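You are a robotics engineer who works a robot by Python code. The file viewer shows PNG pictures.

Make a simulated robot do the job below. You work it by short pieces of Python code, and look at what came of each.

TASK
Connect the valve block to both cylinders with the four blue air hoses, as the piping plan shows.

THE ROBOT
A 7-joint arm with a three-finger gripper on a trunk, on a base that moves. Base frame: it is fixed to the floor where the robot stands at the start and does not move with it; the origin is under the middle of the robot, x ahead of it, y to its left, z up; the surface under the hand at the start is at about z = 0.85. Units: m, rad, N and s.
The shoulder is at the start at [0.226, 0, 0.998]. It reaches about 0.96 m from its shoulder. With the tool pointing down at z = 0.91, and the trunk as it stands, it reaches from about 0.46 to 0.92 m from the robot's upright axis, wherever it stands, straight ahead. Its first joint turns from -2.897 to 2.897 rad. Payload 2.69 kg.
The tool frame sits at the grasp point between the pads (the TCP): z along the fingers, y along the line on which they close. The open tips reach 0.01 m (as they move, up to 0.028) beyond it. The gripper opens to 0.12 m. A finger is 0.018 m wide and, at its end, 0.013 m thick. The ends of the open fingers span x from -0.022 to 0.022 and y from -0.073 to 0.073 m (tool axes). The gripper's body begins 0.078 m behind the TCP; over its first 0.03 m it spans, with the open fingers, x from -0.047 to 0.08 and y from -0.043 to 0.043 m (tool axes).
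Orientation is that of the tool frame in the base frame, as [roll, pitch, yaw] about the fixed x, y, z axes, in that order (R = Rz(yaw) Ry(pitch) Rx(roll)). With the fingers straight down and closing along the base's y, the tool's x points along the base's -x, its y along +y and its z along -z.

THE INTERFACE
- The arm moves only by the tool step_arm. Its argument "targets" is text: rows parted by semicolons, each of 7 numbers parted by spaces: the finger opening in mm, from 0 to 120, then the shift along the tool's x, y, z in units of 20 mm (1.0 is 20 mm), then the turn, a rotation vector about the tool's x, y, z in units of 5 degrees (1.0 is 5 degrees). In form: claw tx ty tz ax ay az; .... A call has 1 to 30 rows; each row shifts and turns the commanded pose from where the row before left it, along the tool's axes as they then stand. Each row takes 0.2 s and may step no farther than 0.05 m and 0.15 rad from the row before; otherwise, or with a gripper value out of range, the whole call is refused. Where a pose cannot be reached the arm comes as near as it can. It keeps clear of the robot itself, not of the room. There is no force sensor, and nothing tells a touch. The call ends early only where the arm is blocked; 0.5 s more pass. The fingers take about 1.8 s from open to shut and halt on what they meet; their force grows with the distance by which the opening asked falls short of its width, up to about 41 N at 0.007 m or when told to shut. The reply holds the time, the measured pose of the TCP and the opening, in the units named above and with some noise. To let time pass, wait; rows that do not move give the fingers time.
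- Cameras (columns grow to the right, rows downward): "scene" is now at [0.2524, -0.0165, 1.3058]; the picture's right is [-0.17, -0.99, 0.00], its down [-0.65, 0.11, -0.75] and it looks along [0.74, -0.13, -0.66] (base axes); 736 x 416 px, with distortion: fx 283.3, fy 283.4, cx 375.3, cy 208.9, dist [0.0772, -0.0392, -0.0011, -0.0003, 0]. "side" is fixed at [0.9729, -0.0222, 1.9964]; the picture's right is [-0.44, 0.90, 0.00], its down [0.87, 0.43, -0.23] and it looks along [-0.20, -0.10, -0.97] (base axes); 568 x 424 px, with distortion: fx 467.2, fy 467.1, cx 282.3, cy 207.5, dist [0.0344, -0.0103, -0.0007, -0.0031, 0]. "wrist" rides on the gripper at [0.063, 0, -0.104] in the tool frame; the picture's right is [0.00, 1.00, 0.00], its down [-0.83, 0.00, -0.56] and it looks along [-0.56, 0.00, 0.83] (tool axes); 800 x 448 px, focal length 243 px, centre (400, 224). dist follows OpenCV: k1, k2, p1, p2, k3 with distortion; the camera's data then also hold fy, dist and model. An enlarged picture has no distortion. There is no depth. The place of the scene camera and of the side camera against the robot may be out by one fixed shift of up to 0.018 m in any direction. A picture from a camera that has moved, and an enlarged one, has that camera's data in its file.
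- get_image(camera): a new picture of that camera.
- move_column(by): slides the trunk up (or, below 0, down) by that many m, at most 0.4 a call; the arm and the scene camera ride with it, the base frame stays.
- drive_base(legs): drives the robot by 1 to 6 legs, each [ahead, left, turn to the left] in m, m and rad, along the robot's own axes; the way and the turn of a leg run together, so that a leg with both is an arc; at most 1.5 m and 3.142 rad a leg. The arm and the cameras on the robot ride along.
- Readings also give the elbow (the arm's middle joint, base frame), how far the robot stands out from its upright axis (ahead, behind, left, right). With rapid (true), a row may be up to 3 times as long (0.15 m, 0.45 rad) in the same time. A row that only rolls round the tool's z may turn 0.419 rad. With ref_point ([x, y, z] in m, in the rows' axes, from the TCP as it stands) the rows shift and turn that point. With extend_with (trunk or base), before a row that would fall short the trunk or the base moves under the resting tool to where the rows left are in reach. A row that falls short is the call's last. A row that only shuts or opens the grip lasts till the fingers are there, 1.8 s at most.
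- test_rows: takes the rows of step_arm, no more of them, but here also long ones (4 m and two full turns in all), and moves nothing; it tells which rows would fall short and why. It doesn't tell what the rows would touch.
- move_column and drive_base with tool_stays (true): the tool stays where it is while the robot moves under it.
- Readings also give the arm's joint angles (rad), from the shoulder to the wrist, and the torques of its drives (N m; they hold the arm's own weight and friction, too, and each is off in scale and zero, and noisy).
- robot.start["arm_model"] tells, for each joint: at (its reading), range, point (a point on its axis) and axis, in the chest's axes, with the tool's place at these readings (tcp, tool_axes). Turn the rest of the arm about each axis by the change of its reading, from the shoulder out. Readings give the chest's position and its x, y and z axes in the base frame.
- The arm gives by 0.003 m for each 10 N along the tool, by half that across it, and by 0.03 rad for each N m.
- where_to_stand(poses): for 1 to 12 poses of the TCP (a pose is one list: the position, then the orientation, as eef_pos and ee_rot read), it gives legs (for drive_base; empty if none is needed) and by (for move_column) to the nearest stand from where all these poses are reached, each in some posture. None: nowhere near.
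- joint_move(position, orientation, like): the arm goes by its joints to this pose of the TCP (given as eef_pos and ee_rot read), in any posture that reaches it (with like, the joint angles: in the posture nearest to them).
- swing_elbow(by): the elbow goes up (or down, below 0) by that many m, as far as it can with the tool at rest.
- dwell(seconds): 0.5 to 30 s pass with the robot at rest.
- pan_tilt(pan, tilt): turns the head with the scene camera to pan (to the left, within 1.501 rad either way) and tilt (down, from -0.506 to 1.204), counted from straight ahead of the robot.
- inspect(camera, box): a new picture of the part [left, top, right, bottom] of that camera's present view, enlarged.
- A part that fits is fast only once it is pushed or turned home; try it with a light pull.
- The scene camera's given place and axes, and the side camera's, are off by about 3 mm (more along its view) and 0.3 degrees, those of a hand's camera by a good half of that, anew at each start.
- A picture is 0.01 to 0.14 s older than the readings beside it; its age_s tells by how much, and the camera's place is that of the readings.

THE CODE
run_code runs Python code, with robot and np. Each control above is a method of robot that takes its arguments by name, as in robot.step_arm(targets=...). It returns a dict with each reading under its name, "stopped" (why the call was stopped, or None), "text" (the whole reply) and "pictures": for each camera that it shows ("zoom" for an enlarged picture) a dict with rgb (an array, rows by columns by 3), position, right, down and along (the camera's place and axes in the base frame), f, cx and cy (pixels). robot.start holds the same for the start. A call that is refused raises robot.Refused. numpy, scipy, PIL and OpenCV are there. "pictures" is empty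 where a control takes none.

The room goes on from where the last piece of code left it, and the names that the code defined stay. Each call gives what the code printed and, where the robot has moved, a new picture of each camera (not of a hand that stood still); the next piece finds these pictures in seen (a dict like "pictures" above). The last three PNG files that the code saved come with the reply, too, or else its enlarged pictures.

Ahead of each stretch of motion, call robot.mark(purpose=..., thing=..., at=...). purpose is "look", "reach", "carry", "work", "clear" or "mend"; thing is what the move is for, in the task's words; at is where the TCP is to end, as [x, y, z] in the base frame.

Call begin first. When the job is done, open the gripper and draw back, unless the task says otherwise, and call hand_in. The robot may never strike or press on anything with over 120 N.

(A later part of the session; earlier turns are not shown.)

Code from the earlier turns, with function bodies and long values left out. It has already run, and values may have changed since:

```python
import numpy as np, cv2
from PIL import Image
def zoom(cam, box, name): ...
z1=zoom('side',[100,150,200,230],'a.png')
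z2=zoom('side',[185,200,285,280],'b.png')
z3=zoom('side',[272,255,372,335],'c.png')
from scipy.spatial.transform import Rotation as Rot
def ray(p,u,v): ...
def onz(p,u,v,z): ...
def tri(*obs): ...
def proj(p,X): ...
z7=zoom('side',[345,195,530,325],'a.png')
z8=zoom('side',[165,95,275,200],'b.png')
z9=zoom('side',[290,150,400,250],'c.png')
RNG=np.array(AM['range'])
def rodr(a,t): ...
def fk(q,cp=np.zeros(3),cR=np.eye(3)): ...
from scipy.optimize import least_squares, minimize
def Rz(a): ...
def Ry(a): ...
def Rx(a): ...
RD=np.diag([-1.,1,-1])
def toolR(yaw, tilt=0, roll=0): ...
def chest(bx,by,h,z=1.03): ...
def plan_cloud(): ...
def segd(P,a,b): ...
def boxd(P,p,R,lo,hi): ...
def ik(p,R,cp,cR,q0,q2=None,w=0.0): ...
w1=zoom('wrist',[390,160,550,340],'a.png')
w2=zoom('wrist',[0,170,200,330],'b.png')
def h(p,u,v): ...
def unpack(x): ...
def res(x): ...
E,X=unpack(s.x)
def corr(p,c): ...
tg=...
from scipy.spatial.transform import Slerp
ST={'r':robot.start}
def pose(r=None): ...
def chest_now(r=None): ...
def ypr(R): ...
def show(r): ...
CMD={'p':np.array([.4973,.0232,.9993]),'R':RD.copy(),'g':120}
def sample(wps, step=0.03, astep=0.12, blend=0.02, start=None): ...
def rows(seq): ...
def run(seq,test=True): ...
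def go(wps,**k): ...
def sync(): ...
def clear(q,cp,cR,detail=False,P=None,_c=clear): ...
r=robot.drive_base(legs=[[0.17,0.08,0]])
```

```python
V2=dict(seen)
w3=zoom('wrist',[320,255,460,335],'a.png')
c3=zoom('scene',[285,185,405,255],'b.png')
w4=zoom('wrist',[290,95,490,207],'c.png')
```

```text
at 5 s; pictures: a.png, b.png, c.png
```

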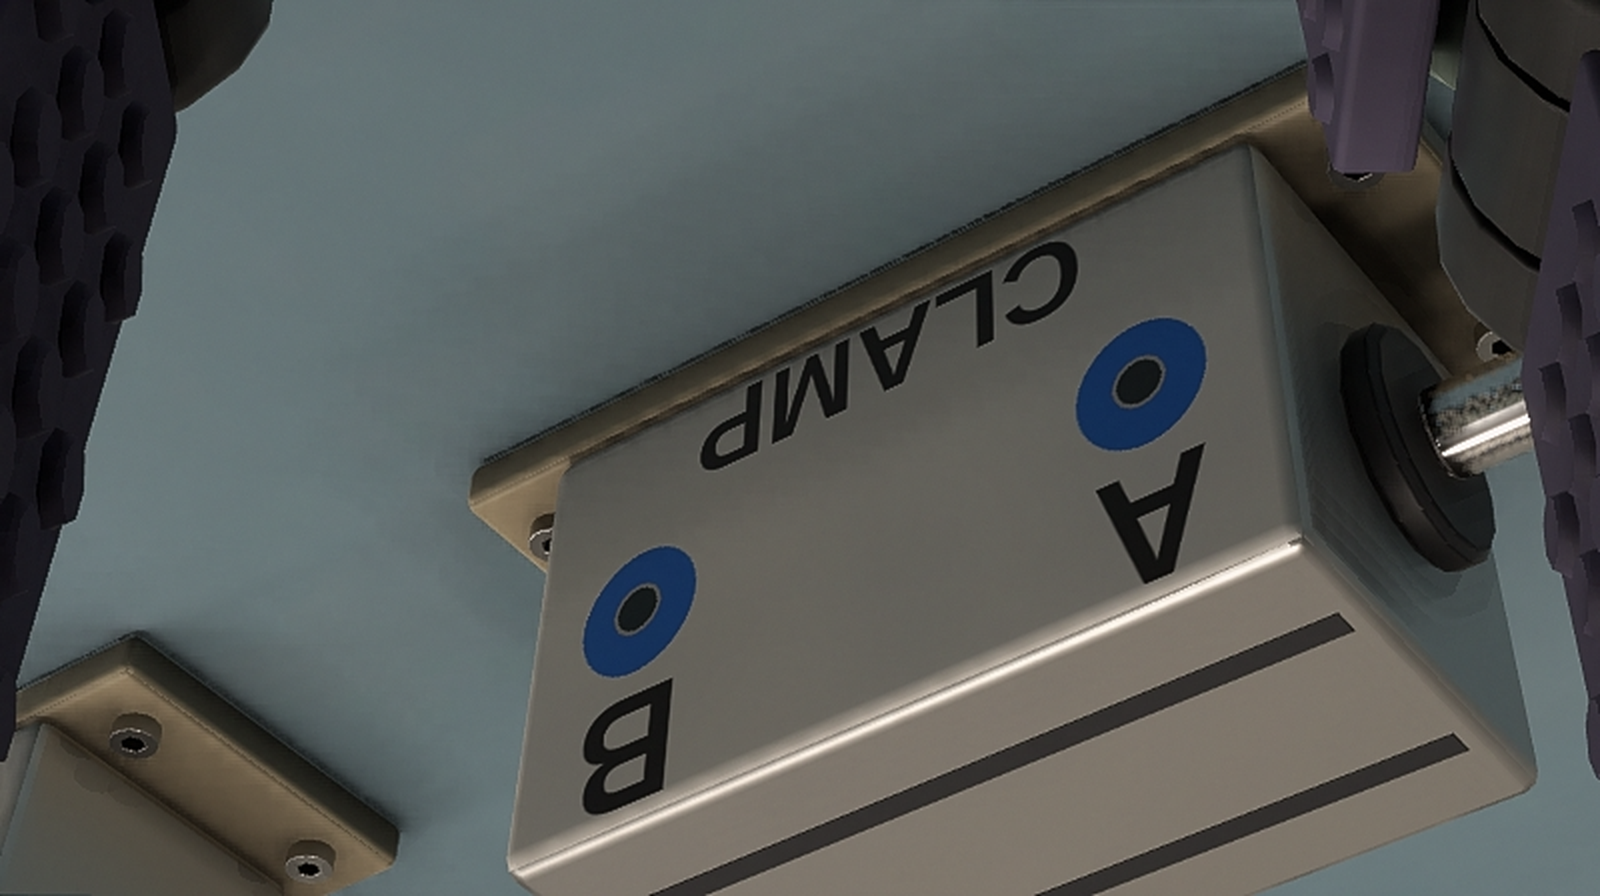

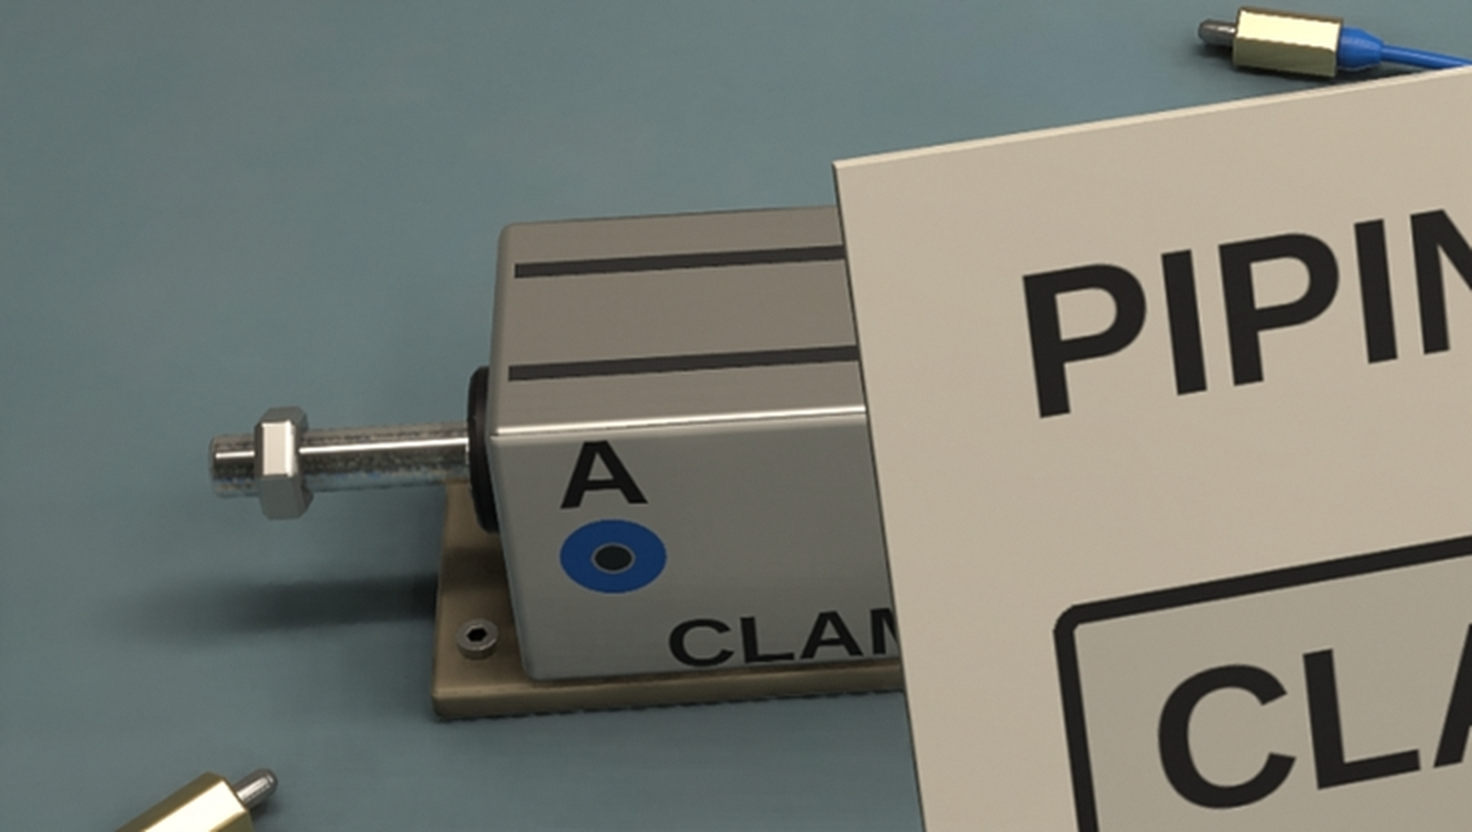

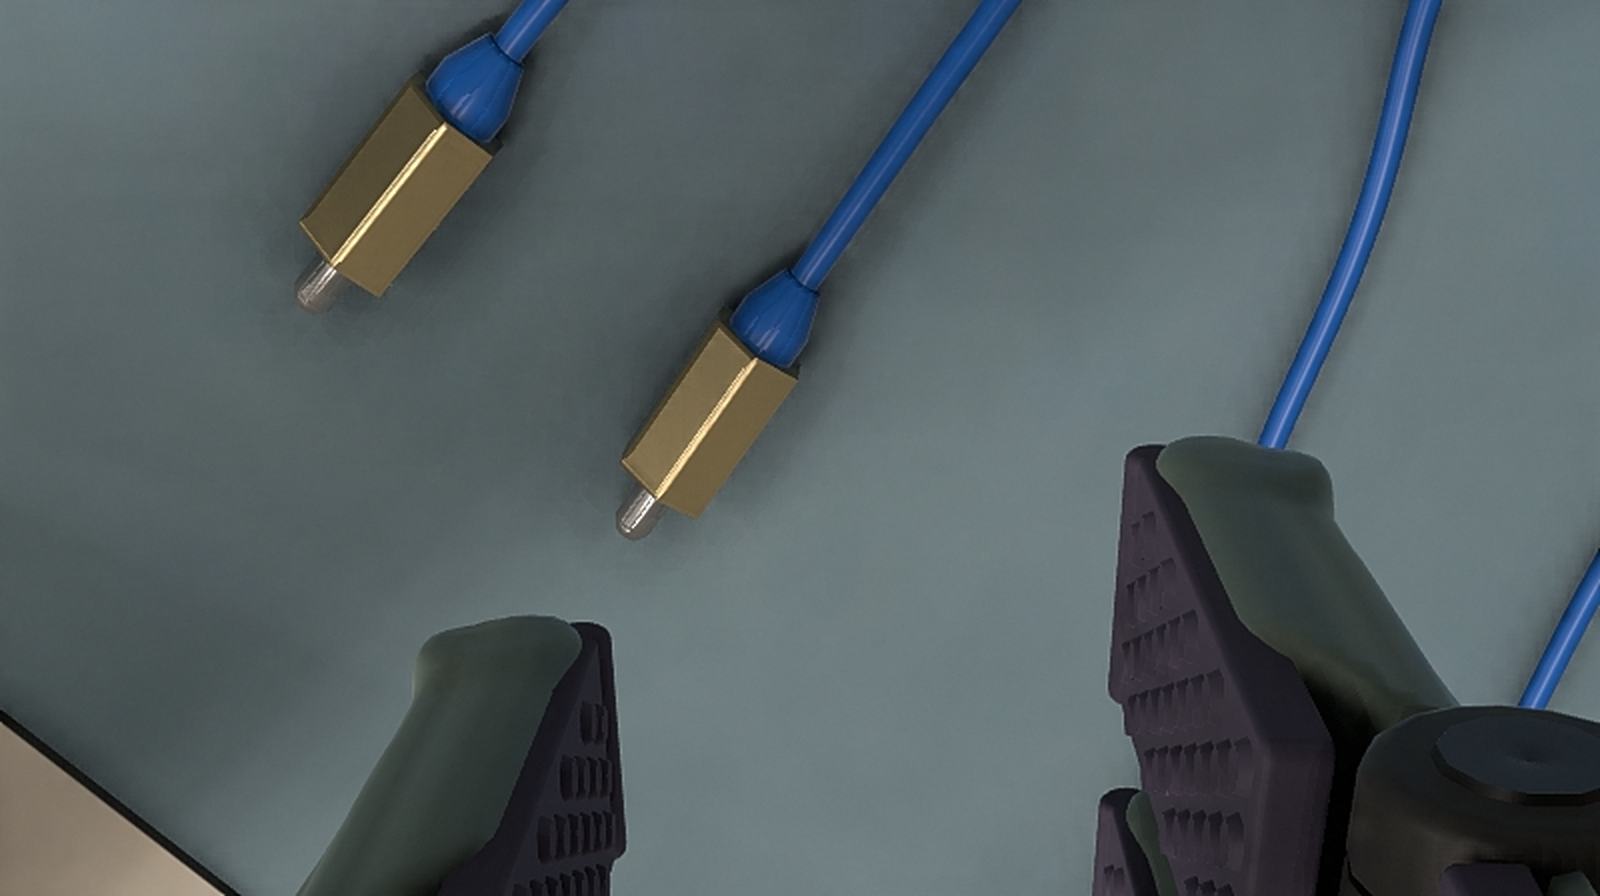

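```python
def cc(p,c):
    return corr(p,c)
print('A',tri(h(w3,1140,381),h(cc(c3,'c'),613,557)))
print('corner',tri(h(w3,1303,540),h(cc(c3,'c'),491,434),h(cc(z3,'s'),843,410)), tri(h(w3,1303,540),h(cc(z3,'s'),843,410)))
print('corner2',tri(h(w3,510,868),h(cc(z3,'s'),372,124)))
print('screws',tri(h(w3,133,743),h(cc(z2,'s'),885,550)),tri(h(w3,309,866),h(cc(z2,'s'),788,706)))
print('TL',tri(h(cc(c3,'c'),834,163),h(cc(z9,'s'),818,398)))
print('h2b tip',tri(h(w4,634,522),h(cc(z9,'s'),955,738),h(w1,850,576)), onz(*h(w4,634,522),.857))
print('h2a tip',tri(h(w4,315,294),h(cc(z9,'s'),986,571),h(w1,843,441)), onz(*h(w4,315,294),.857))
def onplane(p,u,v,P0,n):
    o,d=ray(p,u,v); return o+d*((P0-o)@n)/(d@n)
def intool(P,r=None):
    p,R=pose(r); return R.T@(P-p)
p,R=pose()
for n,(u,v),y in [('thumb tip rear',(608,628),-.018),('thumb tip front',(626,853),-.018),('f1 tip rear',(1128,452),.018),('f1 tip front',(1110,695),.018),('f2 rear',(1101,797),.018)]:
    print(n,intool(onplane(*h(w4,u,v),p+R[:,1]*y,R[:,1])))
print('cam in tool',intool(w4['position']),R.T@w4['along'])
```

```text
A (array([0.8641, 0.0747, 0.8893]), [0.0008, 0.0008])
corner (array([0.8652, 0.0934, 0.9226]), [0.0011, 0.001, 0.0007]) (array([0.8649, 0.0938, 0.922 ]), [0.0007, 0.0007])
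corner2 (array([ 0.8543, -0.0231,  0.9213]), [0.0002, 0.0002])
screws (array([ 0.8566, -0.1219,  0.8591]), [0.0, 0.0]) (array([ 0.8985, -0.1256,  0.8588]), [0.0001, 0.0001])
TL (array([0.6941, 0.0421, 1.1155]), [0.0005, 0.0005])
h2b tip (array([0.6872, 0.1385, 0.8558]), [0.0007, 0.0004, 0.0005]) [0.6864 0.1394 0.857 ]
h2a tip (array([0.6374, 0.1273, 0.8555]), [0.0008, 0.0006, 0.0005]) [0.6369 0.1284 0.857 ]
thumb tip rear [ 0.0139 -0.018   0.0181]
thumb tip front [-0.0035 -0.018   0.0185]
f1 tip rear [0.0216 0.018  0.0325]
f1 tip front [0.0031 0.018  0.0321]
f2 rear [-0.006   0.018   0.0329]
cam in tool [ 0.0641  0.0002 -0.1061] [-0.5551  0.0021  0.8318]
at 5 s; pictures: none, as the robot has not moved
```

```python
def jac(q,cp,cR):
    p,R,pts,axs=fk(q,cp,cR); return np.vstack([np.cross(axs,p-pts).T,axs.T]),p,R
def simq(q,seq,cp,cR,Wt=np.ones(7)):
    out=[];q=np.array(q,float)
    for pn,Rn,g in seq:
        for k in range(12):
            J,p,R=jac(q,cp,cR); e=np.r_[pn-p,Rot.from_matrix(Rn@R.T).as_rotvec()]
            Jw=J*Wt; q=np.clip(q+.5*Wt*(Jw.T@np.linalg.solve(Jw@Jw.T+1e-6*np.eye(6),e)),RNG[:,0],RNG[:,1])
        out.append(q.copy())
    return out
qa=np.array([-1.293,1.803,0.88,2.29,-2.231,-1.89,-1.192]); cpa=np.array([.1265,0,1.0356])
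seq=sample([([0.515,0.11,1.02],toolR(np.radians(-40)),36)],start=(np.array([.4976,.0238,1.037]),RD,120))
print(simq(qa,seq,cpa,np.eye(3))[-1], ST['r']['joint angles'])
cp,cR=chest_now(); print(cp)
for q2 in (2.14,2.05,1.95):
  q=np.array([-1.3,2.1,1.4,2.3,-2,-1.3,0.])
  for n,(p,y) in dict(h2b=([.683,.169,.879],-81),v4=([.796,-.255,.911],-5),v1=([.804,-.16,.911],-5),cB=([.817,0,.911],-5)).items():
    q,e=ik(np.array(p),toolR(np.radians(y)),cp,cR,q,q2=q2)
    print(q2,n,q.round(2),round(e,4),clear(q,cp,cR,True))
# plug pose h2b
zs=cc(z7,'s')
a=onz(*h(w4,757,358),.864); b=onz(*h(w4,657,494),.864); print(a,b,np.linalg.norm(a-b),np.degrees(np.arctan2(*(b-a)[1::-1])))
a=onz(*h(w4,446,123),.864); b=onz(*h(w4,333,264),.864); print(a,b,np.linalg.norm(a-b),np.degrees(np.arctan2(*(b-a)[1::-1])))
print(onz(*h(w4,806,280),.857),onz(*h(w4,634,522),.857))
```

```text
[-1.4329  1.6525  0.9182  2.2341 -2.075  -2.0071 -0.246 ] [-1.557, 1.833, 1.002, 2.231, -2.145, -1.824, -0.131]
[0.2974 0.0789 1.0355]
2.14 h2b [-1.63  2.14  1.48  2.45 -2.02 -1.2   0.65] 0.0 {'upper': 0.162, 'fore': 0.078, 'barrel': 0.071, 'neck': 0.086, 'body': 0.074, 'cam': 0.128, 'fing': 0.106}
2.14 v4 [-0.15  2.14  1.81  1.69 -2.13 -1.31 -1.31] 0.0 {'upper': 0.038, 'fore': 0.033, 'barrel': 0.024, 'neck': 0.04, 'body': 0.035, 'cam': 0.028, 'fing': 0.032}
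2.14 v1 [-0.44  2.14  1.71  1.87 -2.09 -1.3  -1.24] 0.0 {'upper': 0.089, 'fore': 0.037, 'barrel': 0.036, 'neck': 0.054, 'body': 0.064, 'cam': 0.041, 'fing': 0.089}
2.14 cB [-0.89  2.14  1.62  2.03 -2.08 -1.29 -0.97] 0.0 {'upper': 0.156, 'fore': 0.044, 'barrel': 0.059, 'neck': 0.076, 'body': 0.069, 'cam': 0.049, 'fing': 0.067}
2.05 h2b [-1.62  2.05  1.45  2.45 -1.97 -1.28  0.61] 0.0 {'upper': 0.162, 'fore': 0.078, 'barrel': 0.071, 'neck': 0.086, 'body': 0.074, 'cam': 0.128, 'fing': 0.106}
2.05 v4 [-0.17  2.05  1.72  1.69 -2.04 -1.39 -1.36] 0.0 {'upper': 0.021, 'fore': 0.03, 'barrel': 0.024, 'neck': 0.04, 'body': 0.035, 'cam': 0.028, 'fing': 0.032}
2.05 v1 [-0.45  2.05  1.63  1.87 -2.02 -1.38 -1.28] 0.0 {'upper': 0.082, 'fore': 0.03, 'barrel': 0.036, 'neck': 0.054, 'body': 0.064, 'cam': 0.041, 'fing': 0.089}
2.05 cB [-0.89  2.05  1.56  2.03 -2.01 -1.38 -1.01] 0.0 {'upper': 0.153, 'fore': 0.043, 'barrel': 0.059, 'neck': 0.076, 'body': 0.069, 'cam': 0.049, 'fing': 0.067}
1.95 h2b [-1.61  1.95  1.42  2.45 -1.93 -1.37  0.57] 0.0 {'upper': 0.162, 'fore': 0.078, 'barrel': 0.072, 'neck': 0.086, 'body': 0.074, 'cam': 0.128, 'fing': 0.106}
1.95 v4 [-0.18  1.95  1.63  1.69 -1.94 -1.48 -1.4 ] 0.0 {'upper': 0.006, 'fore': 0.019, 'barrel': 0.024, 'neck': 0.04, 'body': 0.035, 'cam': 0.028, 'fing': 0.032}
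1.95 v1 [-0.45  1.95  1.56  1.87 -1.94 -1.47 -1.32] 0.0 {'upper': 0.076, 'fore': 0.022, 'barrel': 0.036, 'neck': 0.054, 'body': 0.064, 'cam': 0.041, 'fing': 0.089}
1.95 cB [-0.89  1.95  1.5   2.03 -1.94 -1.47 -1.05] 0.0 {'upper': 0.148, 'fore': 0.043, 'barrel': 0.058, 'neck': 0.076, 'body': 0.069, 'cam': 0.049, 'fing': 0.067}
[0.6796 0.1695 0.864 ] [0.6843 0.1468 0.864 ] 0.02314191475818371 -78.14526858839486
[0.6339 0.159  0.864 ] [0.636  0.1356 0.864 ] 0.023445973457358476 -84.9081683465704
[0.6774 0.1796 0.857 ] [0.6864 0.1394 0.857 ]
at 5 s; pictures: none, as the robot has not moved
```

```python
def jm(p,R,q2=2.13,q0=None,do=True):
    cp,cR=chest_now(); qn=np.array(ST['r']['joint angles'])
    q,e=ik(np.array(p),R,cp,cR,qn if q0 is None else np.array(q0),q2=q2)
    path=[qn+(q-qn)*t for t in np.linspace(0,1,11)]
    print('like',q.round(2),round(e,4),'min clear',min(clear(x,cp,cR) for x in path),'min z',min(fk(x,cp,cR)[0][2] for x in path))
    if not do: return q
    r=robot.joint_move(position=[float(x) for x in p],orientation=[float(x) for x in Rot.from_matrix(R).as_euler('xyz')],like=[float(x) for x in q])
    CMD['p'],CMD['R']=np.array(p,float),R; show(r); print('  err',(pose(r)[0]-CMD['p']), np.degrees(Rot.from_matrix(pose(r)[1]@CMD['R'].T).as_rotvec()).round(2))
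    return r
r=jm([0.680,0.169,0.915],toolR(np.radians(-77.7)),q0=[-1.63,2.14,1.48,2.45,-2.02,-1.2,0.65])
w5=zoom('wrist',[310,110,490,210],'a.png')
```

```text
like [-1.68  2.13  1.35  2.43 -2.11 -1.29  0.62] 0.0 min clear 0.06274642167036826 min z 0.9149997750449012
Traceback (most recent call last):
  File "code16", line 11, in <module>
    r=jm([0.680,0.169,0.915],toolR(np.radians(-77.7)),q0=[-1.63,2.14,1.48,2.45,-2.02,-1.2,0.65])
  File "code16", line 8, in jm
    r=robot.joint_move(position=[float(x) for x in p],orientation=[float(x) for x in Rot.from_matrix(R).as_euler('xyz')],like=[float(x) for x in q])
Refused: it found no way there; nothing moved
at 5 s; pictures: scene, wrist, side
```

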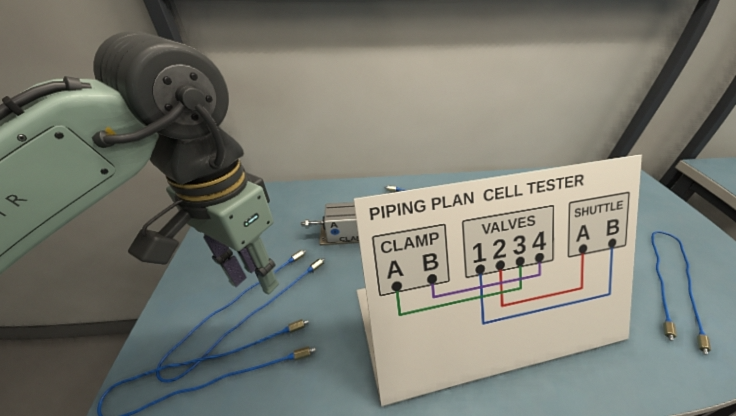

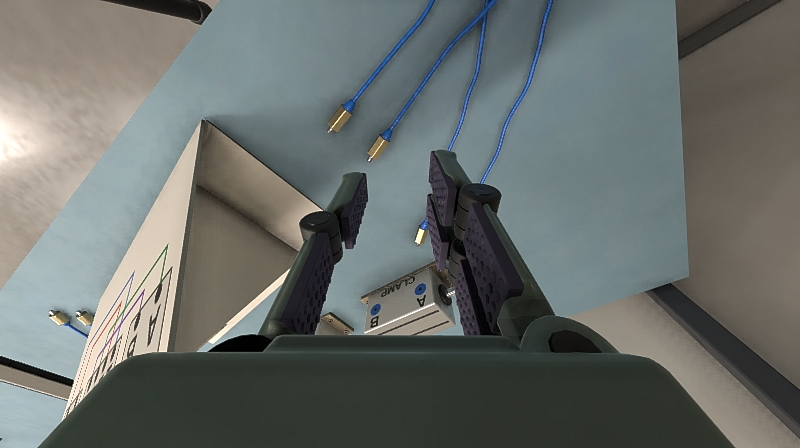

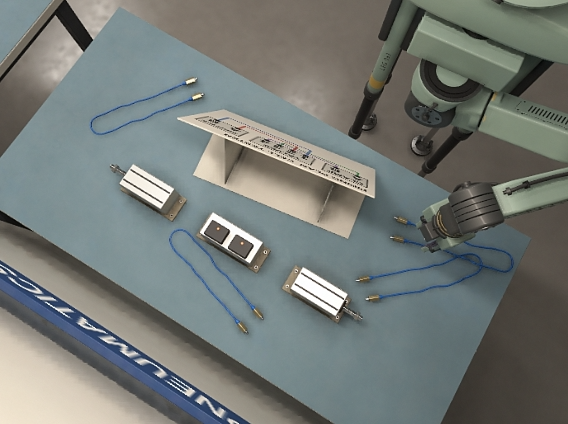

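```python
r=go([([0.680,0.169,0.915],toolR(np.radians(-77.7)),36)])
w5=zoom('wrist',[310,110,490,210],'a.png')
```

```text
t 6.7 stopped None p [0.6802 0.1683 0.915 ] yaw/tilt/roll [-77.61  -0.17  -0.15] w 0.0357
  q [-1.557  1.71   1.225  2.423 -1.929 -1.686  0.436] elbow [0.4393, 0.4314, 1.0953] trunk [-0.613, 0.001] base [0.1729, 0.0789, -0.007]
  tau [-0.41, 11.33, -9.0, -2.36, -0.03, 0.09, -0.09] clear {'upper': 0.161, 'fore': 0.084, 'barrel': 0.082, 'neck': 0.086, 'body': 0.072, 'cam': 0.125, 'fing': 0.099}
  err [ 0.0002 -0.0007  0.    ] [-0.2   0.11  0.09]
at 7 s; pictures: scene, wrist, side, a.png
```

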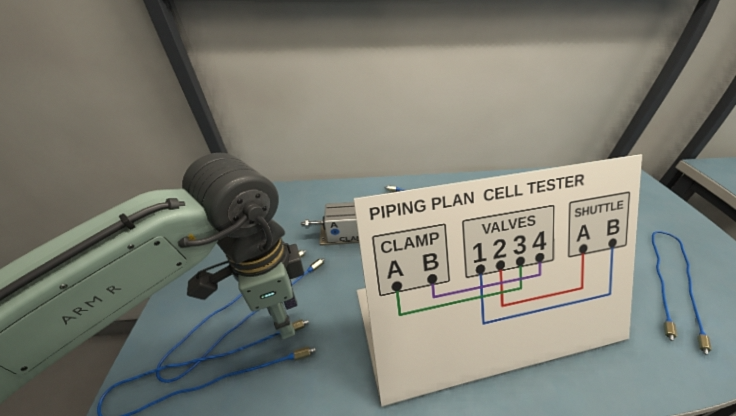

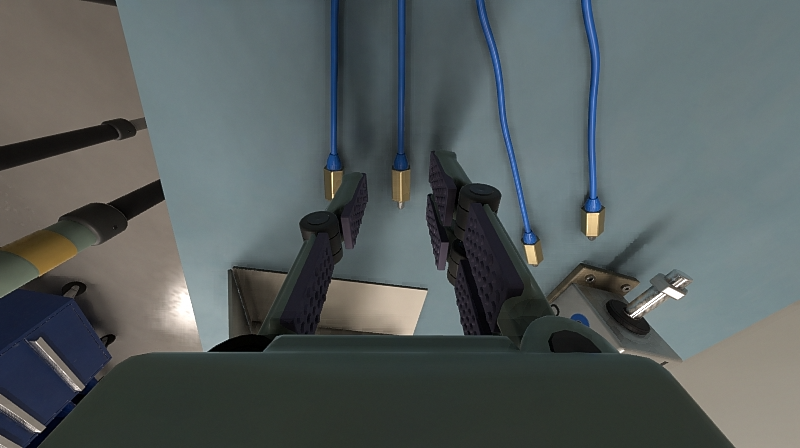

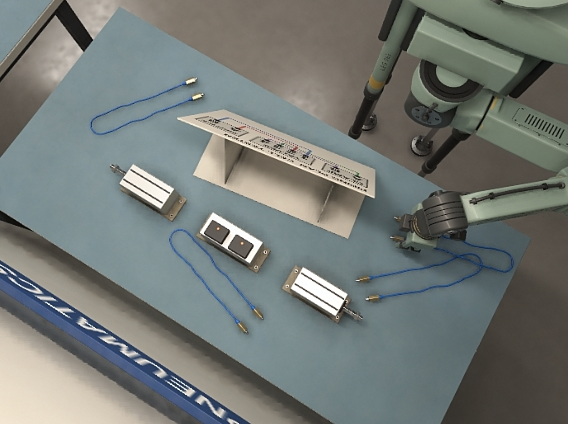

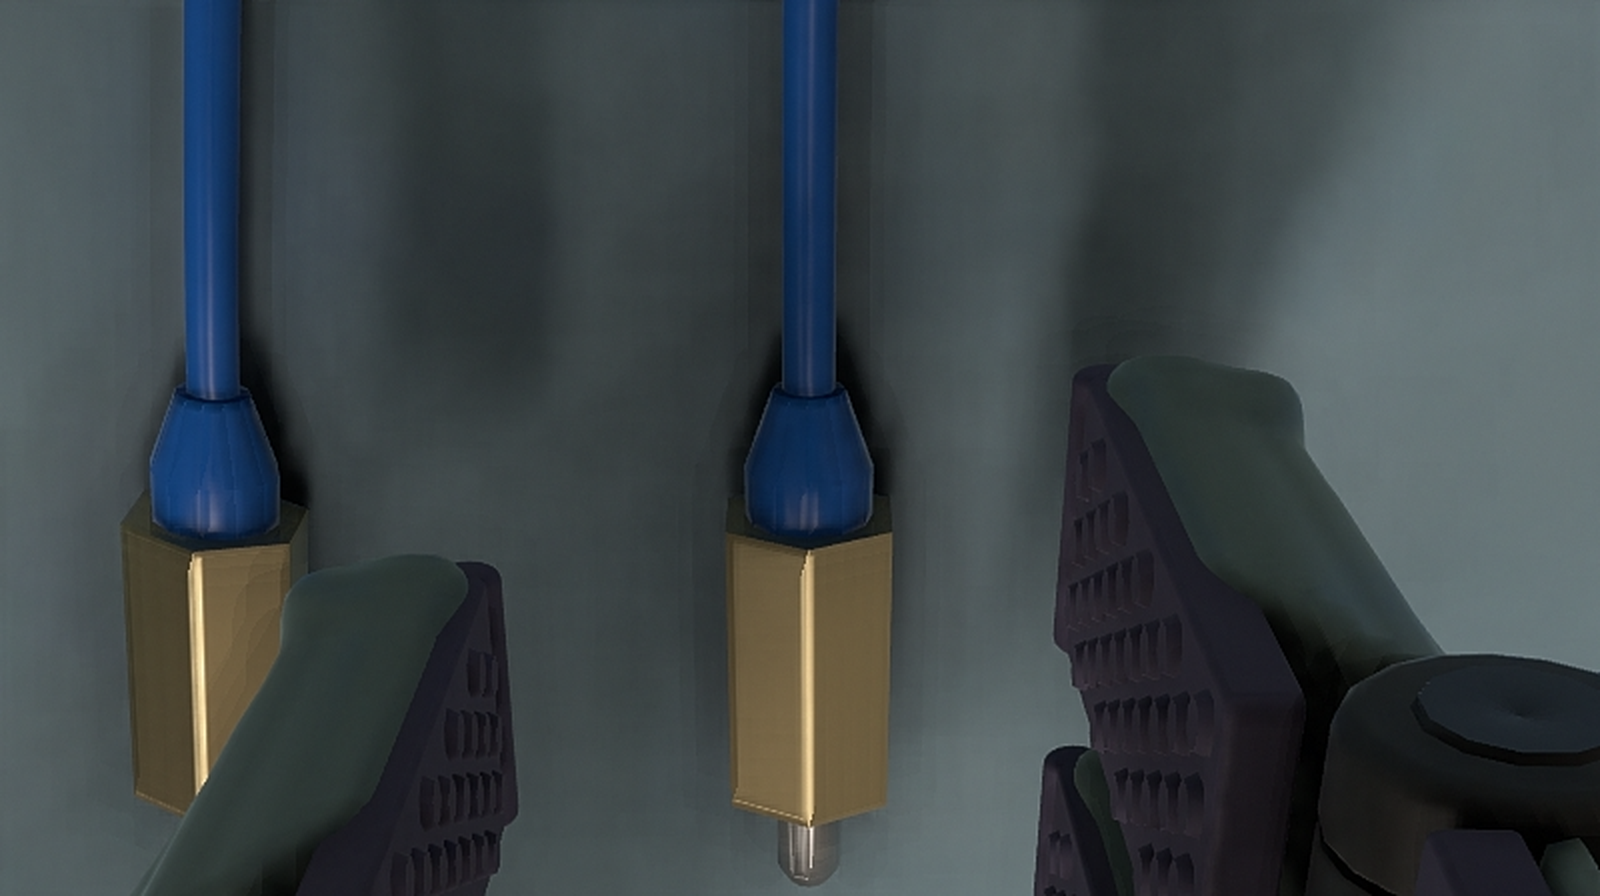

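```python
p,R=pose()
for n,(u,v),z in [('ridge rear',(808,549),.865),('ridge front',(808,826),.865),('L rear',(727,533),.861),('R rear',(891,532),.861),('L front',(733,802),.861),('R front',(886,805),.861),('tipc',(809,857),.857),('cone end',(810,390),.858)]:
    P=onz(*h(w5,u,v),z); print(n,P,intool(P))
print(tri(h(w5,808,549),h(w4,757,358)),tri(h(w5,808,826),h(w4,657,494)))
print('cam in tool',intool(w5['position']),R.T@w5['along'],R.T@w5['right'])
c5=zoom('scene',[255,290,335,370],'a.png')
```

```text
ridge rear [0.679  0.1706 0.865 ] [ 0.0027 -0.0005  0.05  ]
ridge front [0.6843 0.1475 0.865 ] [-0.0211 -0.0004  0.0501]
L rear [0.673 0.169 0.861] [ 0.0024 -0.0067  0.054 ]
R rear [0.6853 0.1718 0.861 ] [0.0025 0.0059 0.054 ]
L front [0.6782 0.1462 0.861 ] [-0.021  -0.0066  0.0541]
R front [0.6906 0.1487 0.861 ] [-0.0212  0.0061  0.054 ]
tipc [0.686  0.1402 0.857 ] [-0.0285 -0.0002  0.0581]
cone end [0.677  0.1803 0.858 ] [ 0.0125 -0.0004  0.057 ]
(array([0.6797, 0.1691, 0.8614]), [0.0003, 0.0003]) (array([0.6844, 0.1467, 0.8636]), [0.0, 0.0])
cam in tool [ 0.0636 -0.0011 -0.1051] [-0.5548  0.001   0.832 ] [0.0042 1.     0.0016]
at 7 s; pictures: a.png
```

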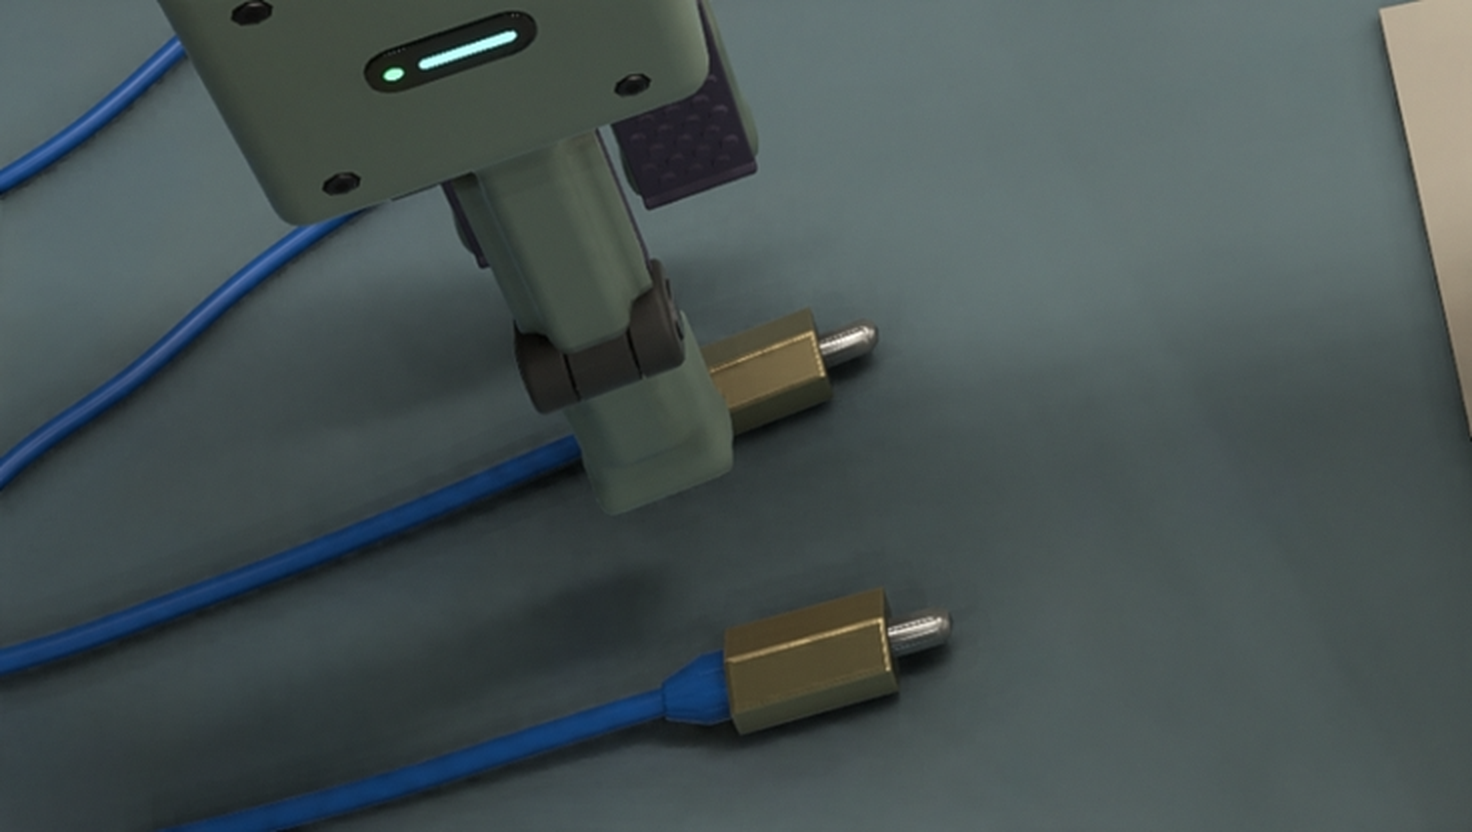

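```python
WC={'t':np.zeros(3),'r':np.zeros(3)}
def wt(p):
    q=dict(p); Rr=Rot.from_rotvec(WC['r'])
    q['position']=np.array([.0637,0,-.1056])+WC['t']; q['right']=Rr.apply([0,1.,0]); q['down']=Rr.apply([-.832,0,-.555]); q['along']=Rr.apply([-.555,0,.832]); return q
def ww(p,P,R):
    q=wt(p); q['position']=P+R@q['position']
    for k in('right','down','along'): q[k]=R@q[k]
    return q
F=[(w1,1061,17,.022,.06,0),(w1,1014,182,.004,.06,0),(w1,995,249,-.004,.06,0),(w1,955,384,-.022,.06,0),(w2,1564,92,.009,-.06,0),
   (w5,1074,367,.022,.01785,1),(w5,1054,647,.004,.01785,1),(w5,1043,749,-.004,.01785,1),(w5,500,563,.009,-.01785,1),(w5,518,820,-.009,-.01785,1)]
def f(x):
    WC['t']=x[:3];WC['r']=x[3:6]; r=[]
    for p,u,v,X,Y,k in F:
        r+=list((proj(wt(p),[X,Y+np.sign(Y)*x[8],x[6+k]])-np.array(h(p,u,v)[1:]))/2)
    return np.r_[r,x[:3]/.0015,x[3:6]/.003,(x[6]-.010)/.0007,(x[7]-.0277)/.0005,x[8]/.0005]
s=least_squares(f,np.r_[np.zeros(6),.01,.028,0]); print(s.x,f(s.x).round(1))
for n,(u,v),z in [('ridge rear',(808,549),.8636),('ridge front',(808,826),.8636),('L rear',(727,533),.86),('R rear',(891,532),.86),('tipc',(809,857),.8563),('cone end',(810,390),.857)]:
    print(n,onz(*h(wt(w5),u,v),.915-z))
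```

```text
[-0.0016  0.0013  0.0018  0.0007 -0.0001 -0.0033  0.0095  0.0277  0.0001] [ 0.2 -0.5 -0.2 -0.  -0.3 -0.2 -0.  -0.6 -0.   0.8 -0.1  0.4 -0.2 -1.1  0.6  0.8 -0.1  1.3  0.3 -1.1 -1.1  0.9  1.2  0.2 -0.  -1.1 -0.7  0.1  0.2]
ridge rear [0.0011 0.0019 0.0514]
ridge front [-0.0227  0.0021  0.0514]
L rear [ 0.0009 -0.0043  0.055 ]
R rear [0.001  0.0083 0.055 ]
tipc [-0.0297  0.0022  0.0587]
cone end [0.0111 0.0021 0.058 ]
at 7 s; pictures: none, as the robot has not moved
```

```python
R=CMD['R']; pg=CMD['p']+R@np.array([.0005,.0015,0]); pg[2]=.879
seq=sample([(pg,R,28)],step=.02)+[(pg,R,0)]
r=run(seq)
w6=zoom('wrist',[330,135,470,245],'a.png')
c6=zoom('scene',[255,290,335,370],'b.png')
```

```text
t 8.6 stopped None p [0.6829 0.168  0.8799] yaw/tilt/roll [-77.5   -0.06  -0.15] w 0.015
  q [-1.559  1.67   1.335  2.454 -1.822 -1.642  0.431] elbow [0.4422, 0.4356, 1.0809] trunk [-0.613, 0.001] base [0.1729, 0.0789, -0.007]
  tau [0.02, 11.04, -8.56, -1.5, 0.04, 0.1, -0.03] clear {'upper': 0.161, 'fore': 0.079, 'barrel': 0.075, 'neck': 0.086, 'body': 0.072, 'cam': 0.128, 'fing': 0.104}
  err [ 0.0015 -0.0018  0.0009] [-0.09  0.13  0.2 ]
at 9 s; pictures: scene, wrist, side, a.png, b.png
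```

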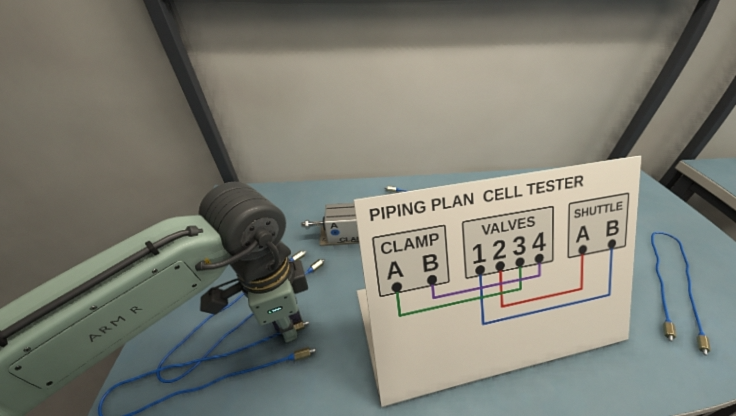

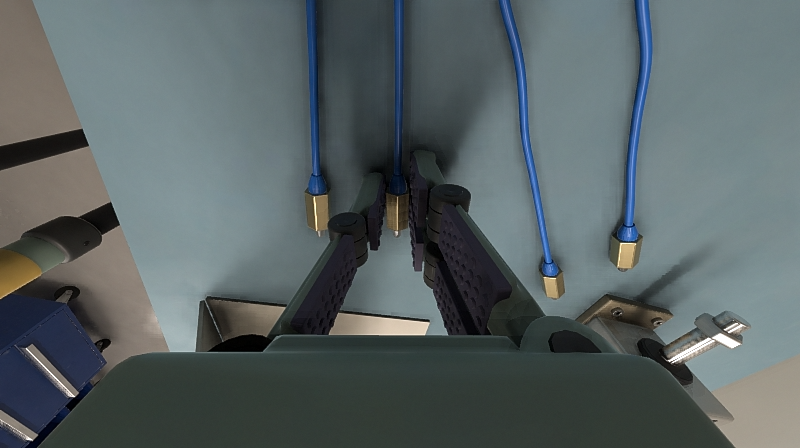

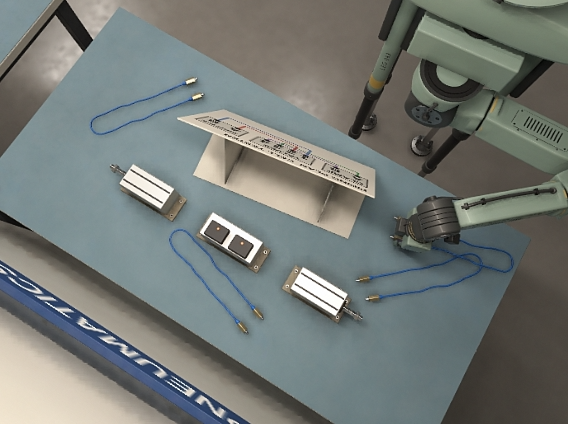

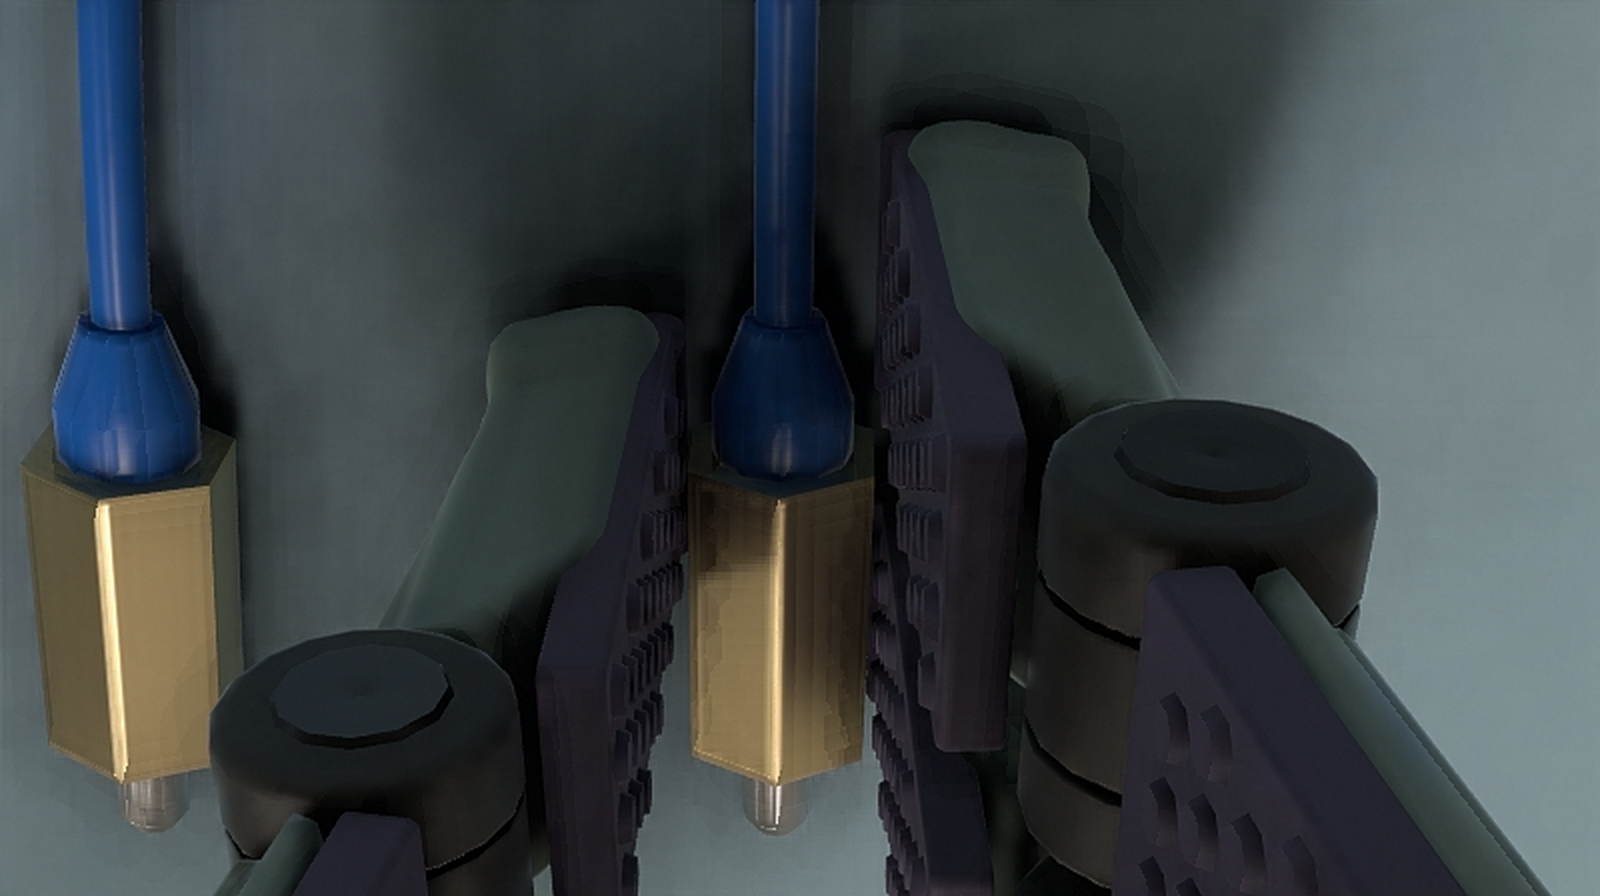

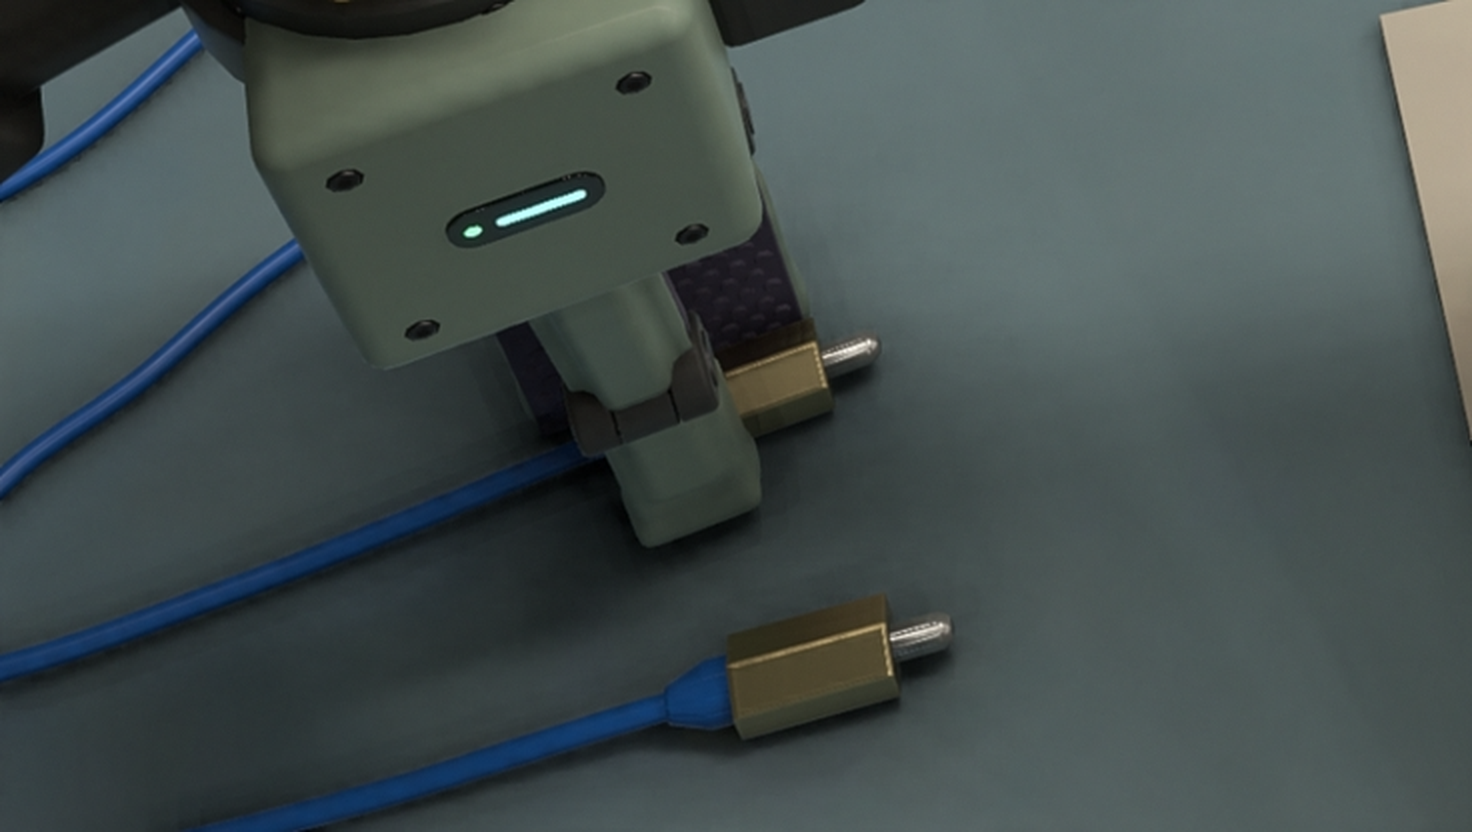

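```python
for n,(u,v),z in [('ridge rear',(779,497),.8636),('ridge front',(777,784),.8636),('L rear',(692,478),.86),('R rear',(872,477),.86),('tipc',(775,800),.8563),('cone end',(785,315),.857)]:
    print(n,onz(*h(wt(w6),u,v),.8795-z))
# neighbour plug as a fixed mark: how far did the hand really move
a=onz(*h(wt(w5),192,553),.915-.8636); b=onz(*h(wt(w6),101,501),.8795-.8636); print(a,b,a-b)
for i in range(4):
    r=robot.get_image(camera='wrist'); print({k:v for k,v in r.items() if k not in('pictures','text')}, r['pictures']['wrist']['position'])
```

```text
ridge rear [ 0.0008 -0.      0.0159]
ridge front [-0.0229 -0.0003  0.0159]
L rear [ 0.0004 -0.0061  0.0195]
R rear [0.0005 0.0063 0.0195]
tipc [-0.0297 -0.0005  0.0232]
cone end [0.0111 0.0003 0.0225]
[ 0.0006 -0.0446  0.0514] [ 0.0003 -0.0459  0.0159] [0.0002 0.0013 0.0355]
{'stopped': None, 'taken': ''} [0.6678 0.2324 0.984 ]
{'stopped': None, 'taken': ''} [0.6678 0.2324 0.984 ]
{'stopped': None, 'taken': ''} [0.6678 0.2324 0.984 ]
{'stopped': None, 'taken': ''} [0.6678 0.2324 0.984 ]
at 9 s; pictures: none, as the robot has not moved
```

```python
robot.mark(purpose='carry',thing='first hose, plug to valve port 4',at=[0.812,-0.255,0.912])
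r=go([(CMD['p']+[0.005,-0.005,0.045],toolR(np.radians(-74)),0),([0.795,0.07,0.95],toolR(np.radians(-20)),0)])
w7=zoom('wrist',[180,170,480,340],'a.png')
```

```text
t 11.4 stopped None p [0.7959 0.0692 0.9517] yaw/tilt/roll [-19.86  -0.29   0.15] w 0.015
  q [-1.096  1.887  1.325  2.08  -1.962 -1.618 -0.691] elbow [0.5842, 0.3635, 1.1553] trunk [-0.613, 0.001] base [0.1729, 0.0789, -0.007]
  tau [-0.5, 11.95, -10.53, -2.63, 0.04, 0.21, 0.0] clear {'upper': 0.159, 'fore': 0.07, 'barrel': 0.066, 'neck': 0.061, 'body': 0.041, 'cam': 0.045, 'fing': 0.088}
  err [ 0.0009 -0.0008  0.0017] [ 0.04 -0.32  0.14]
at 11 s; pictures: scene, wrist, side, a.png
```

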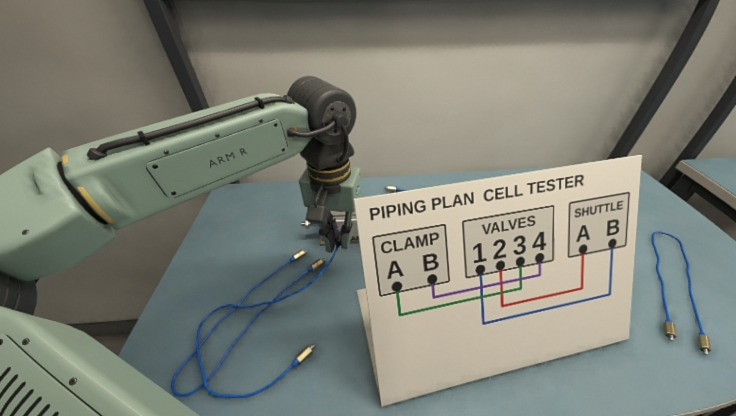

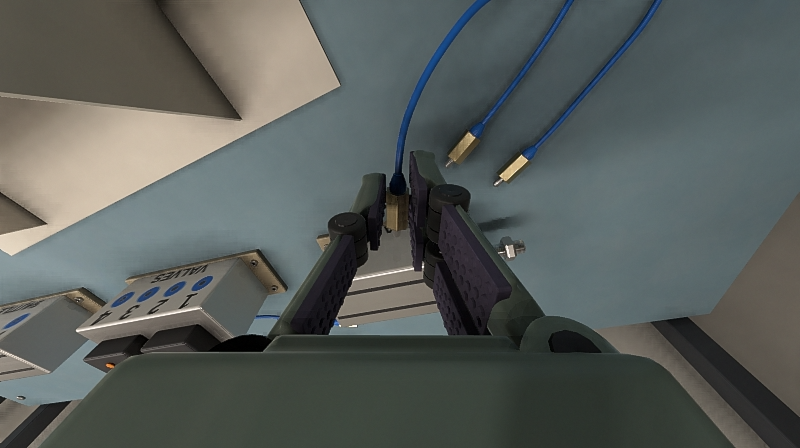

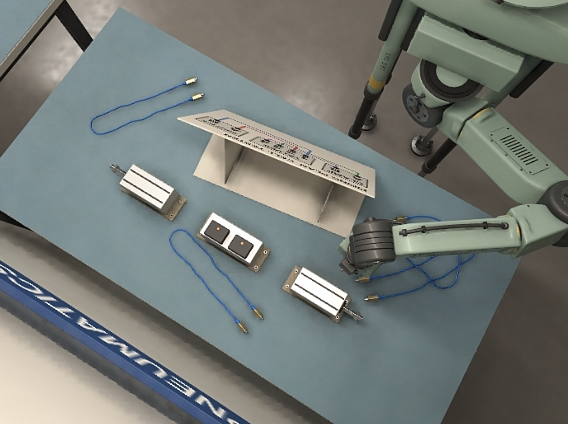

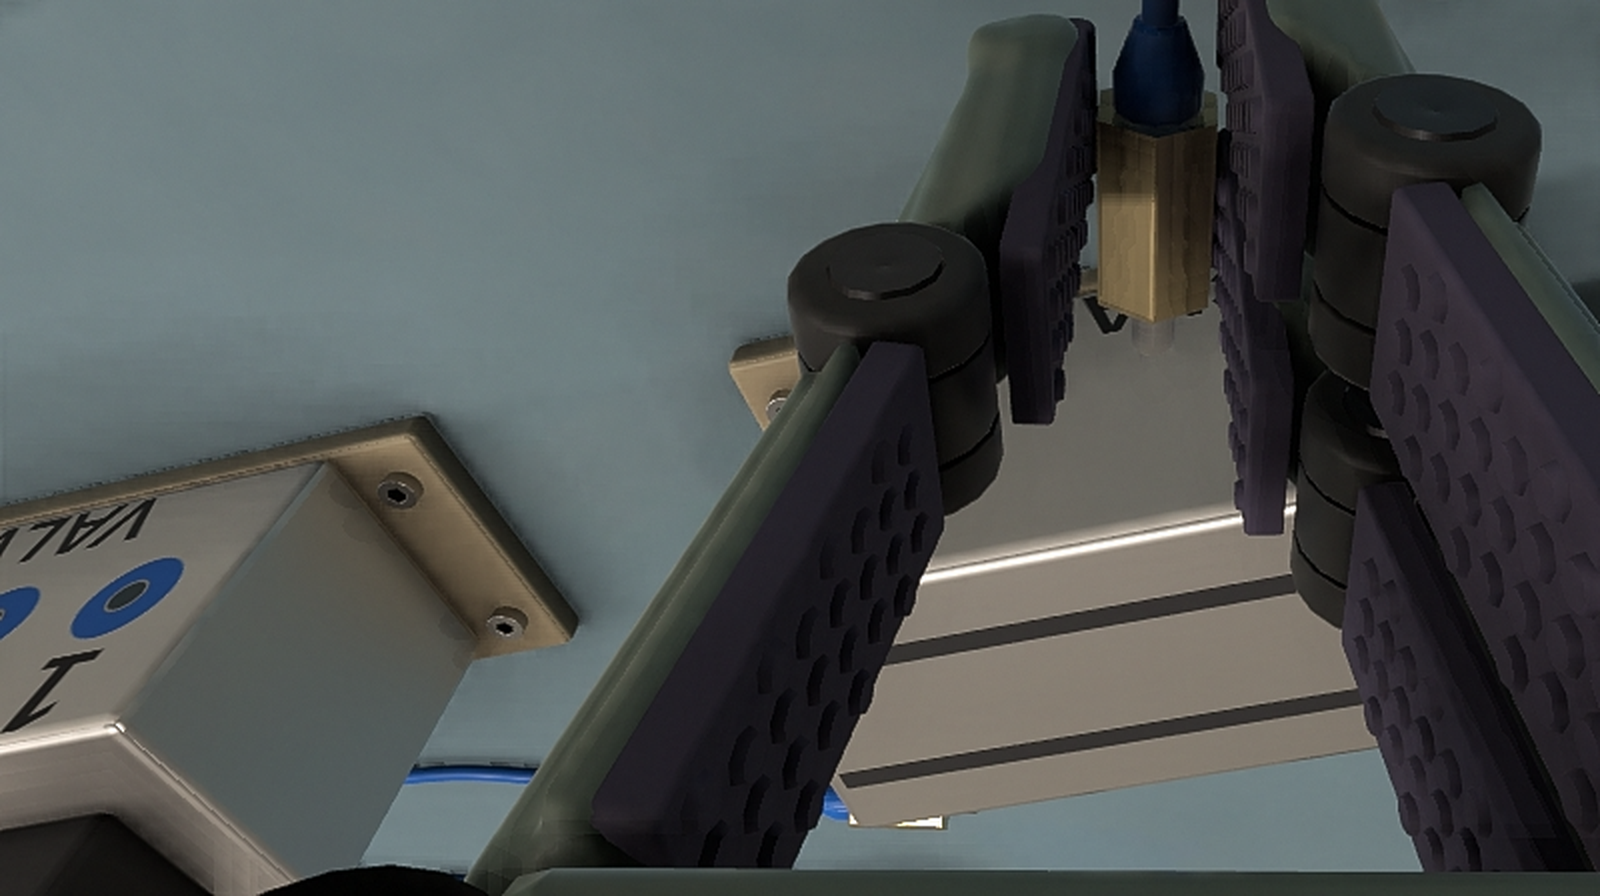

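```python
PW=[]  # wrist views with commanded poses
def wz(box,name=None):
    r=robot.inspect(camera='wrist',box=box); p=r['pictures']['zoom']
    if name:
        im=Image.fromarray(p['rgb']); im.resize((im.width*2,im.height*2),Image.LANCZOS).save(name)
    return ww(p,CMD['p'].copy(),CMD['R'].copy()), wt(p)
w8,w8t=wz([70,245,270,345],'a.png')
r=robot.swing_elbow(by=0.10); show(r)
```

```text
t 12.4 stopped None p [0.7957 0.0689 0.952 ] yaw/tilt/roll [-19.86  -0.17   0.15] w 0.015
  q [-1.147  2.149  1.459  2.079 -2.129 -1.384 -0.569] elbow [0.5565, 0.3372, 1.2358] trunk [-0.613, 0.001] base [0.1729, 0.0789, -0.007]
  tau [-0.42, 10.51, -9.5, -4.67, 0.04, 0.12, -0.04] clear {'upper': 0.162, 'fore': 0.072, 'barrel': 0.067, 'neck': 0.061, 'body': 0.04, 'cam': 0.044, 'fing': 0.088}
at 12 s; pictures: scene, wrist, side, a.png
```

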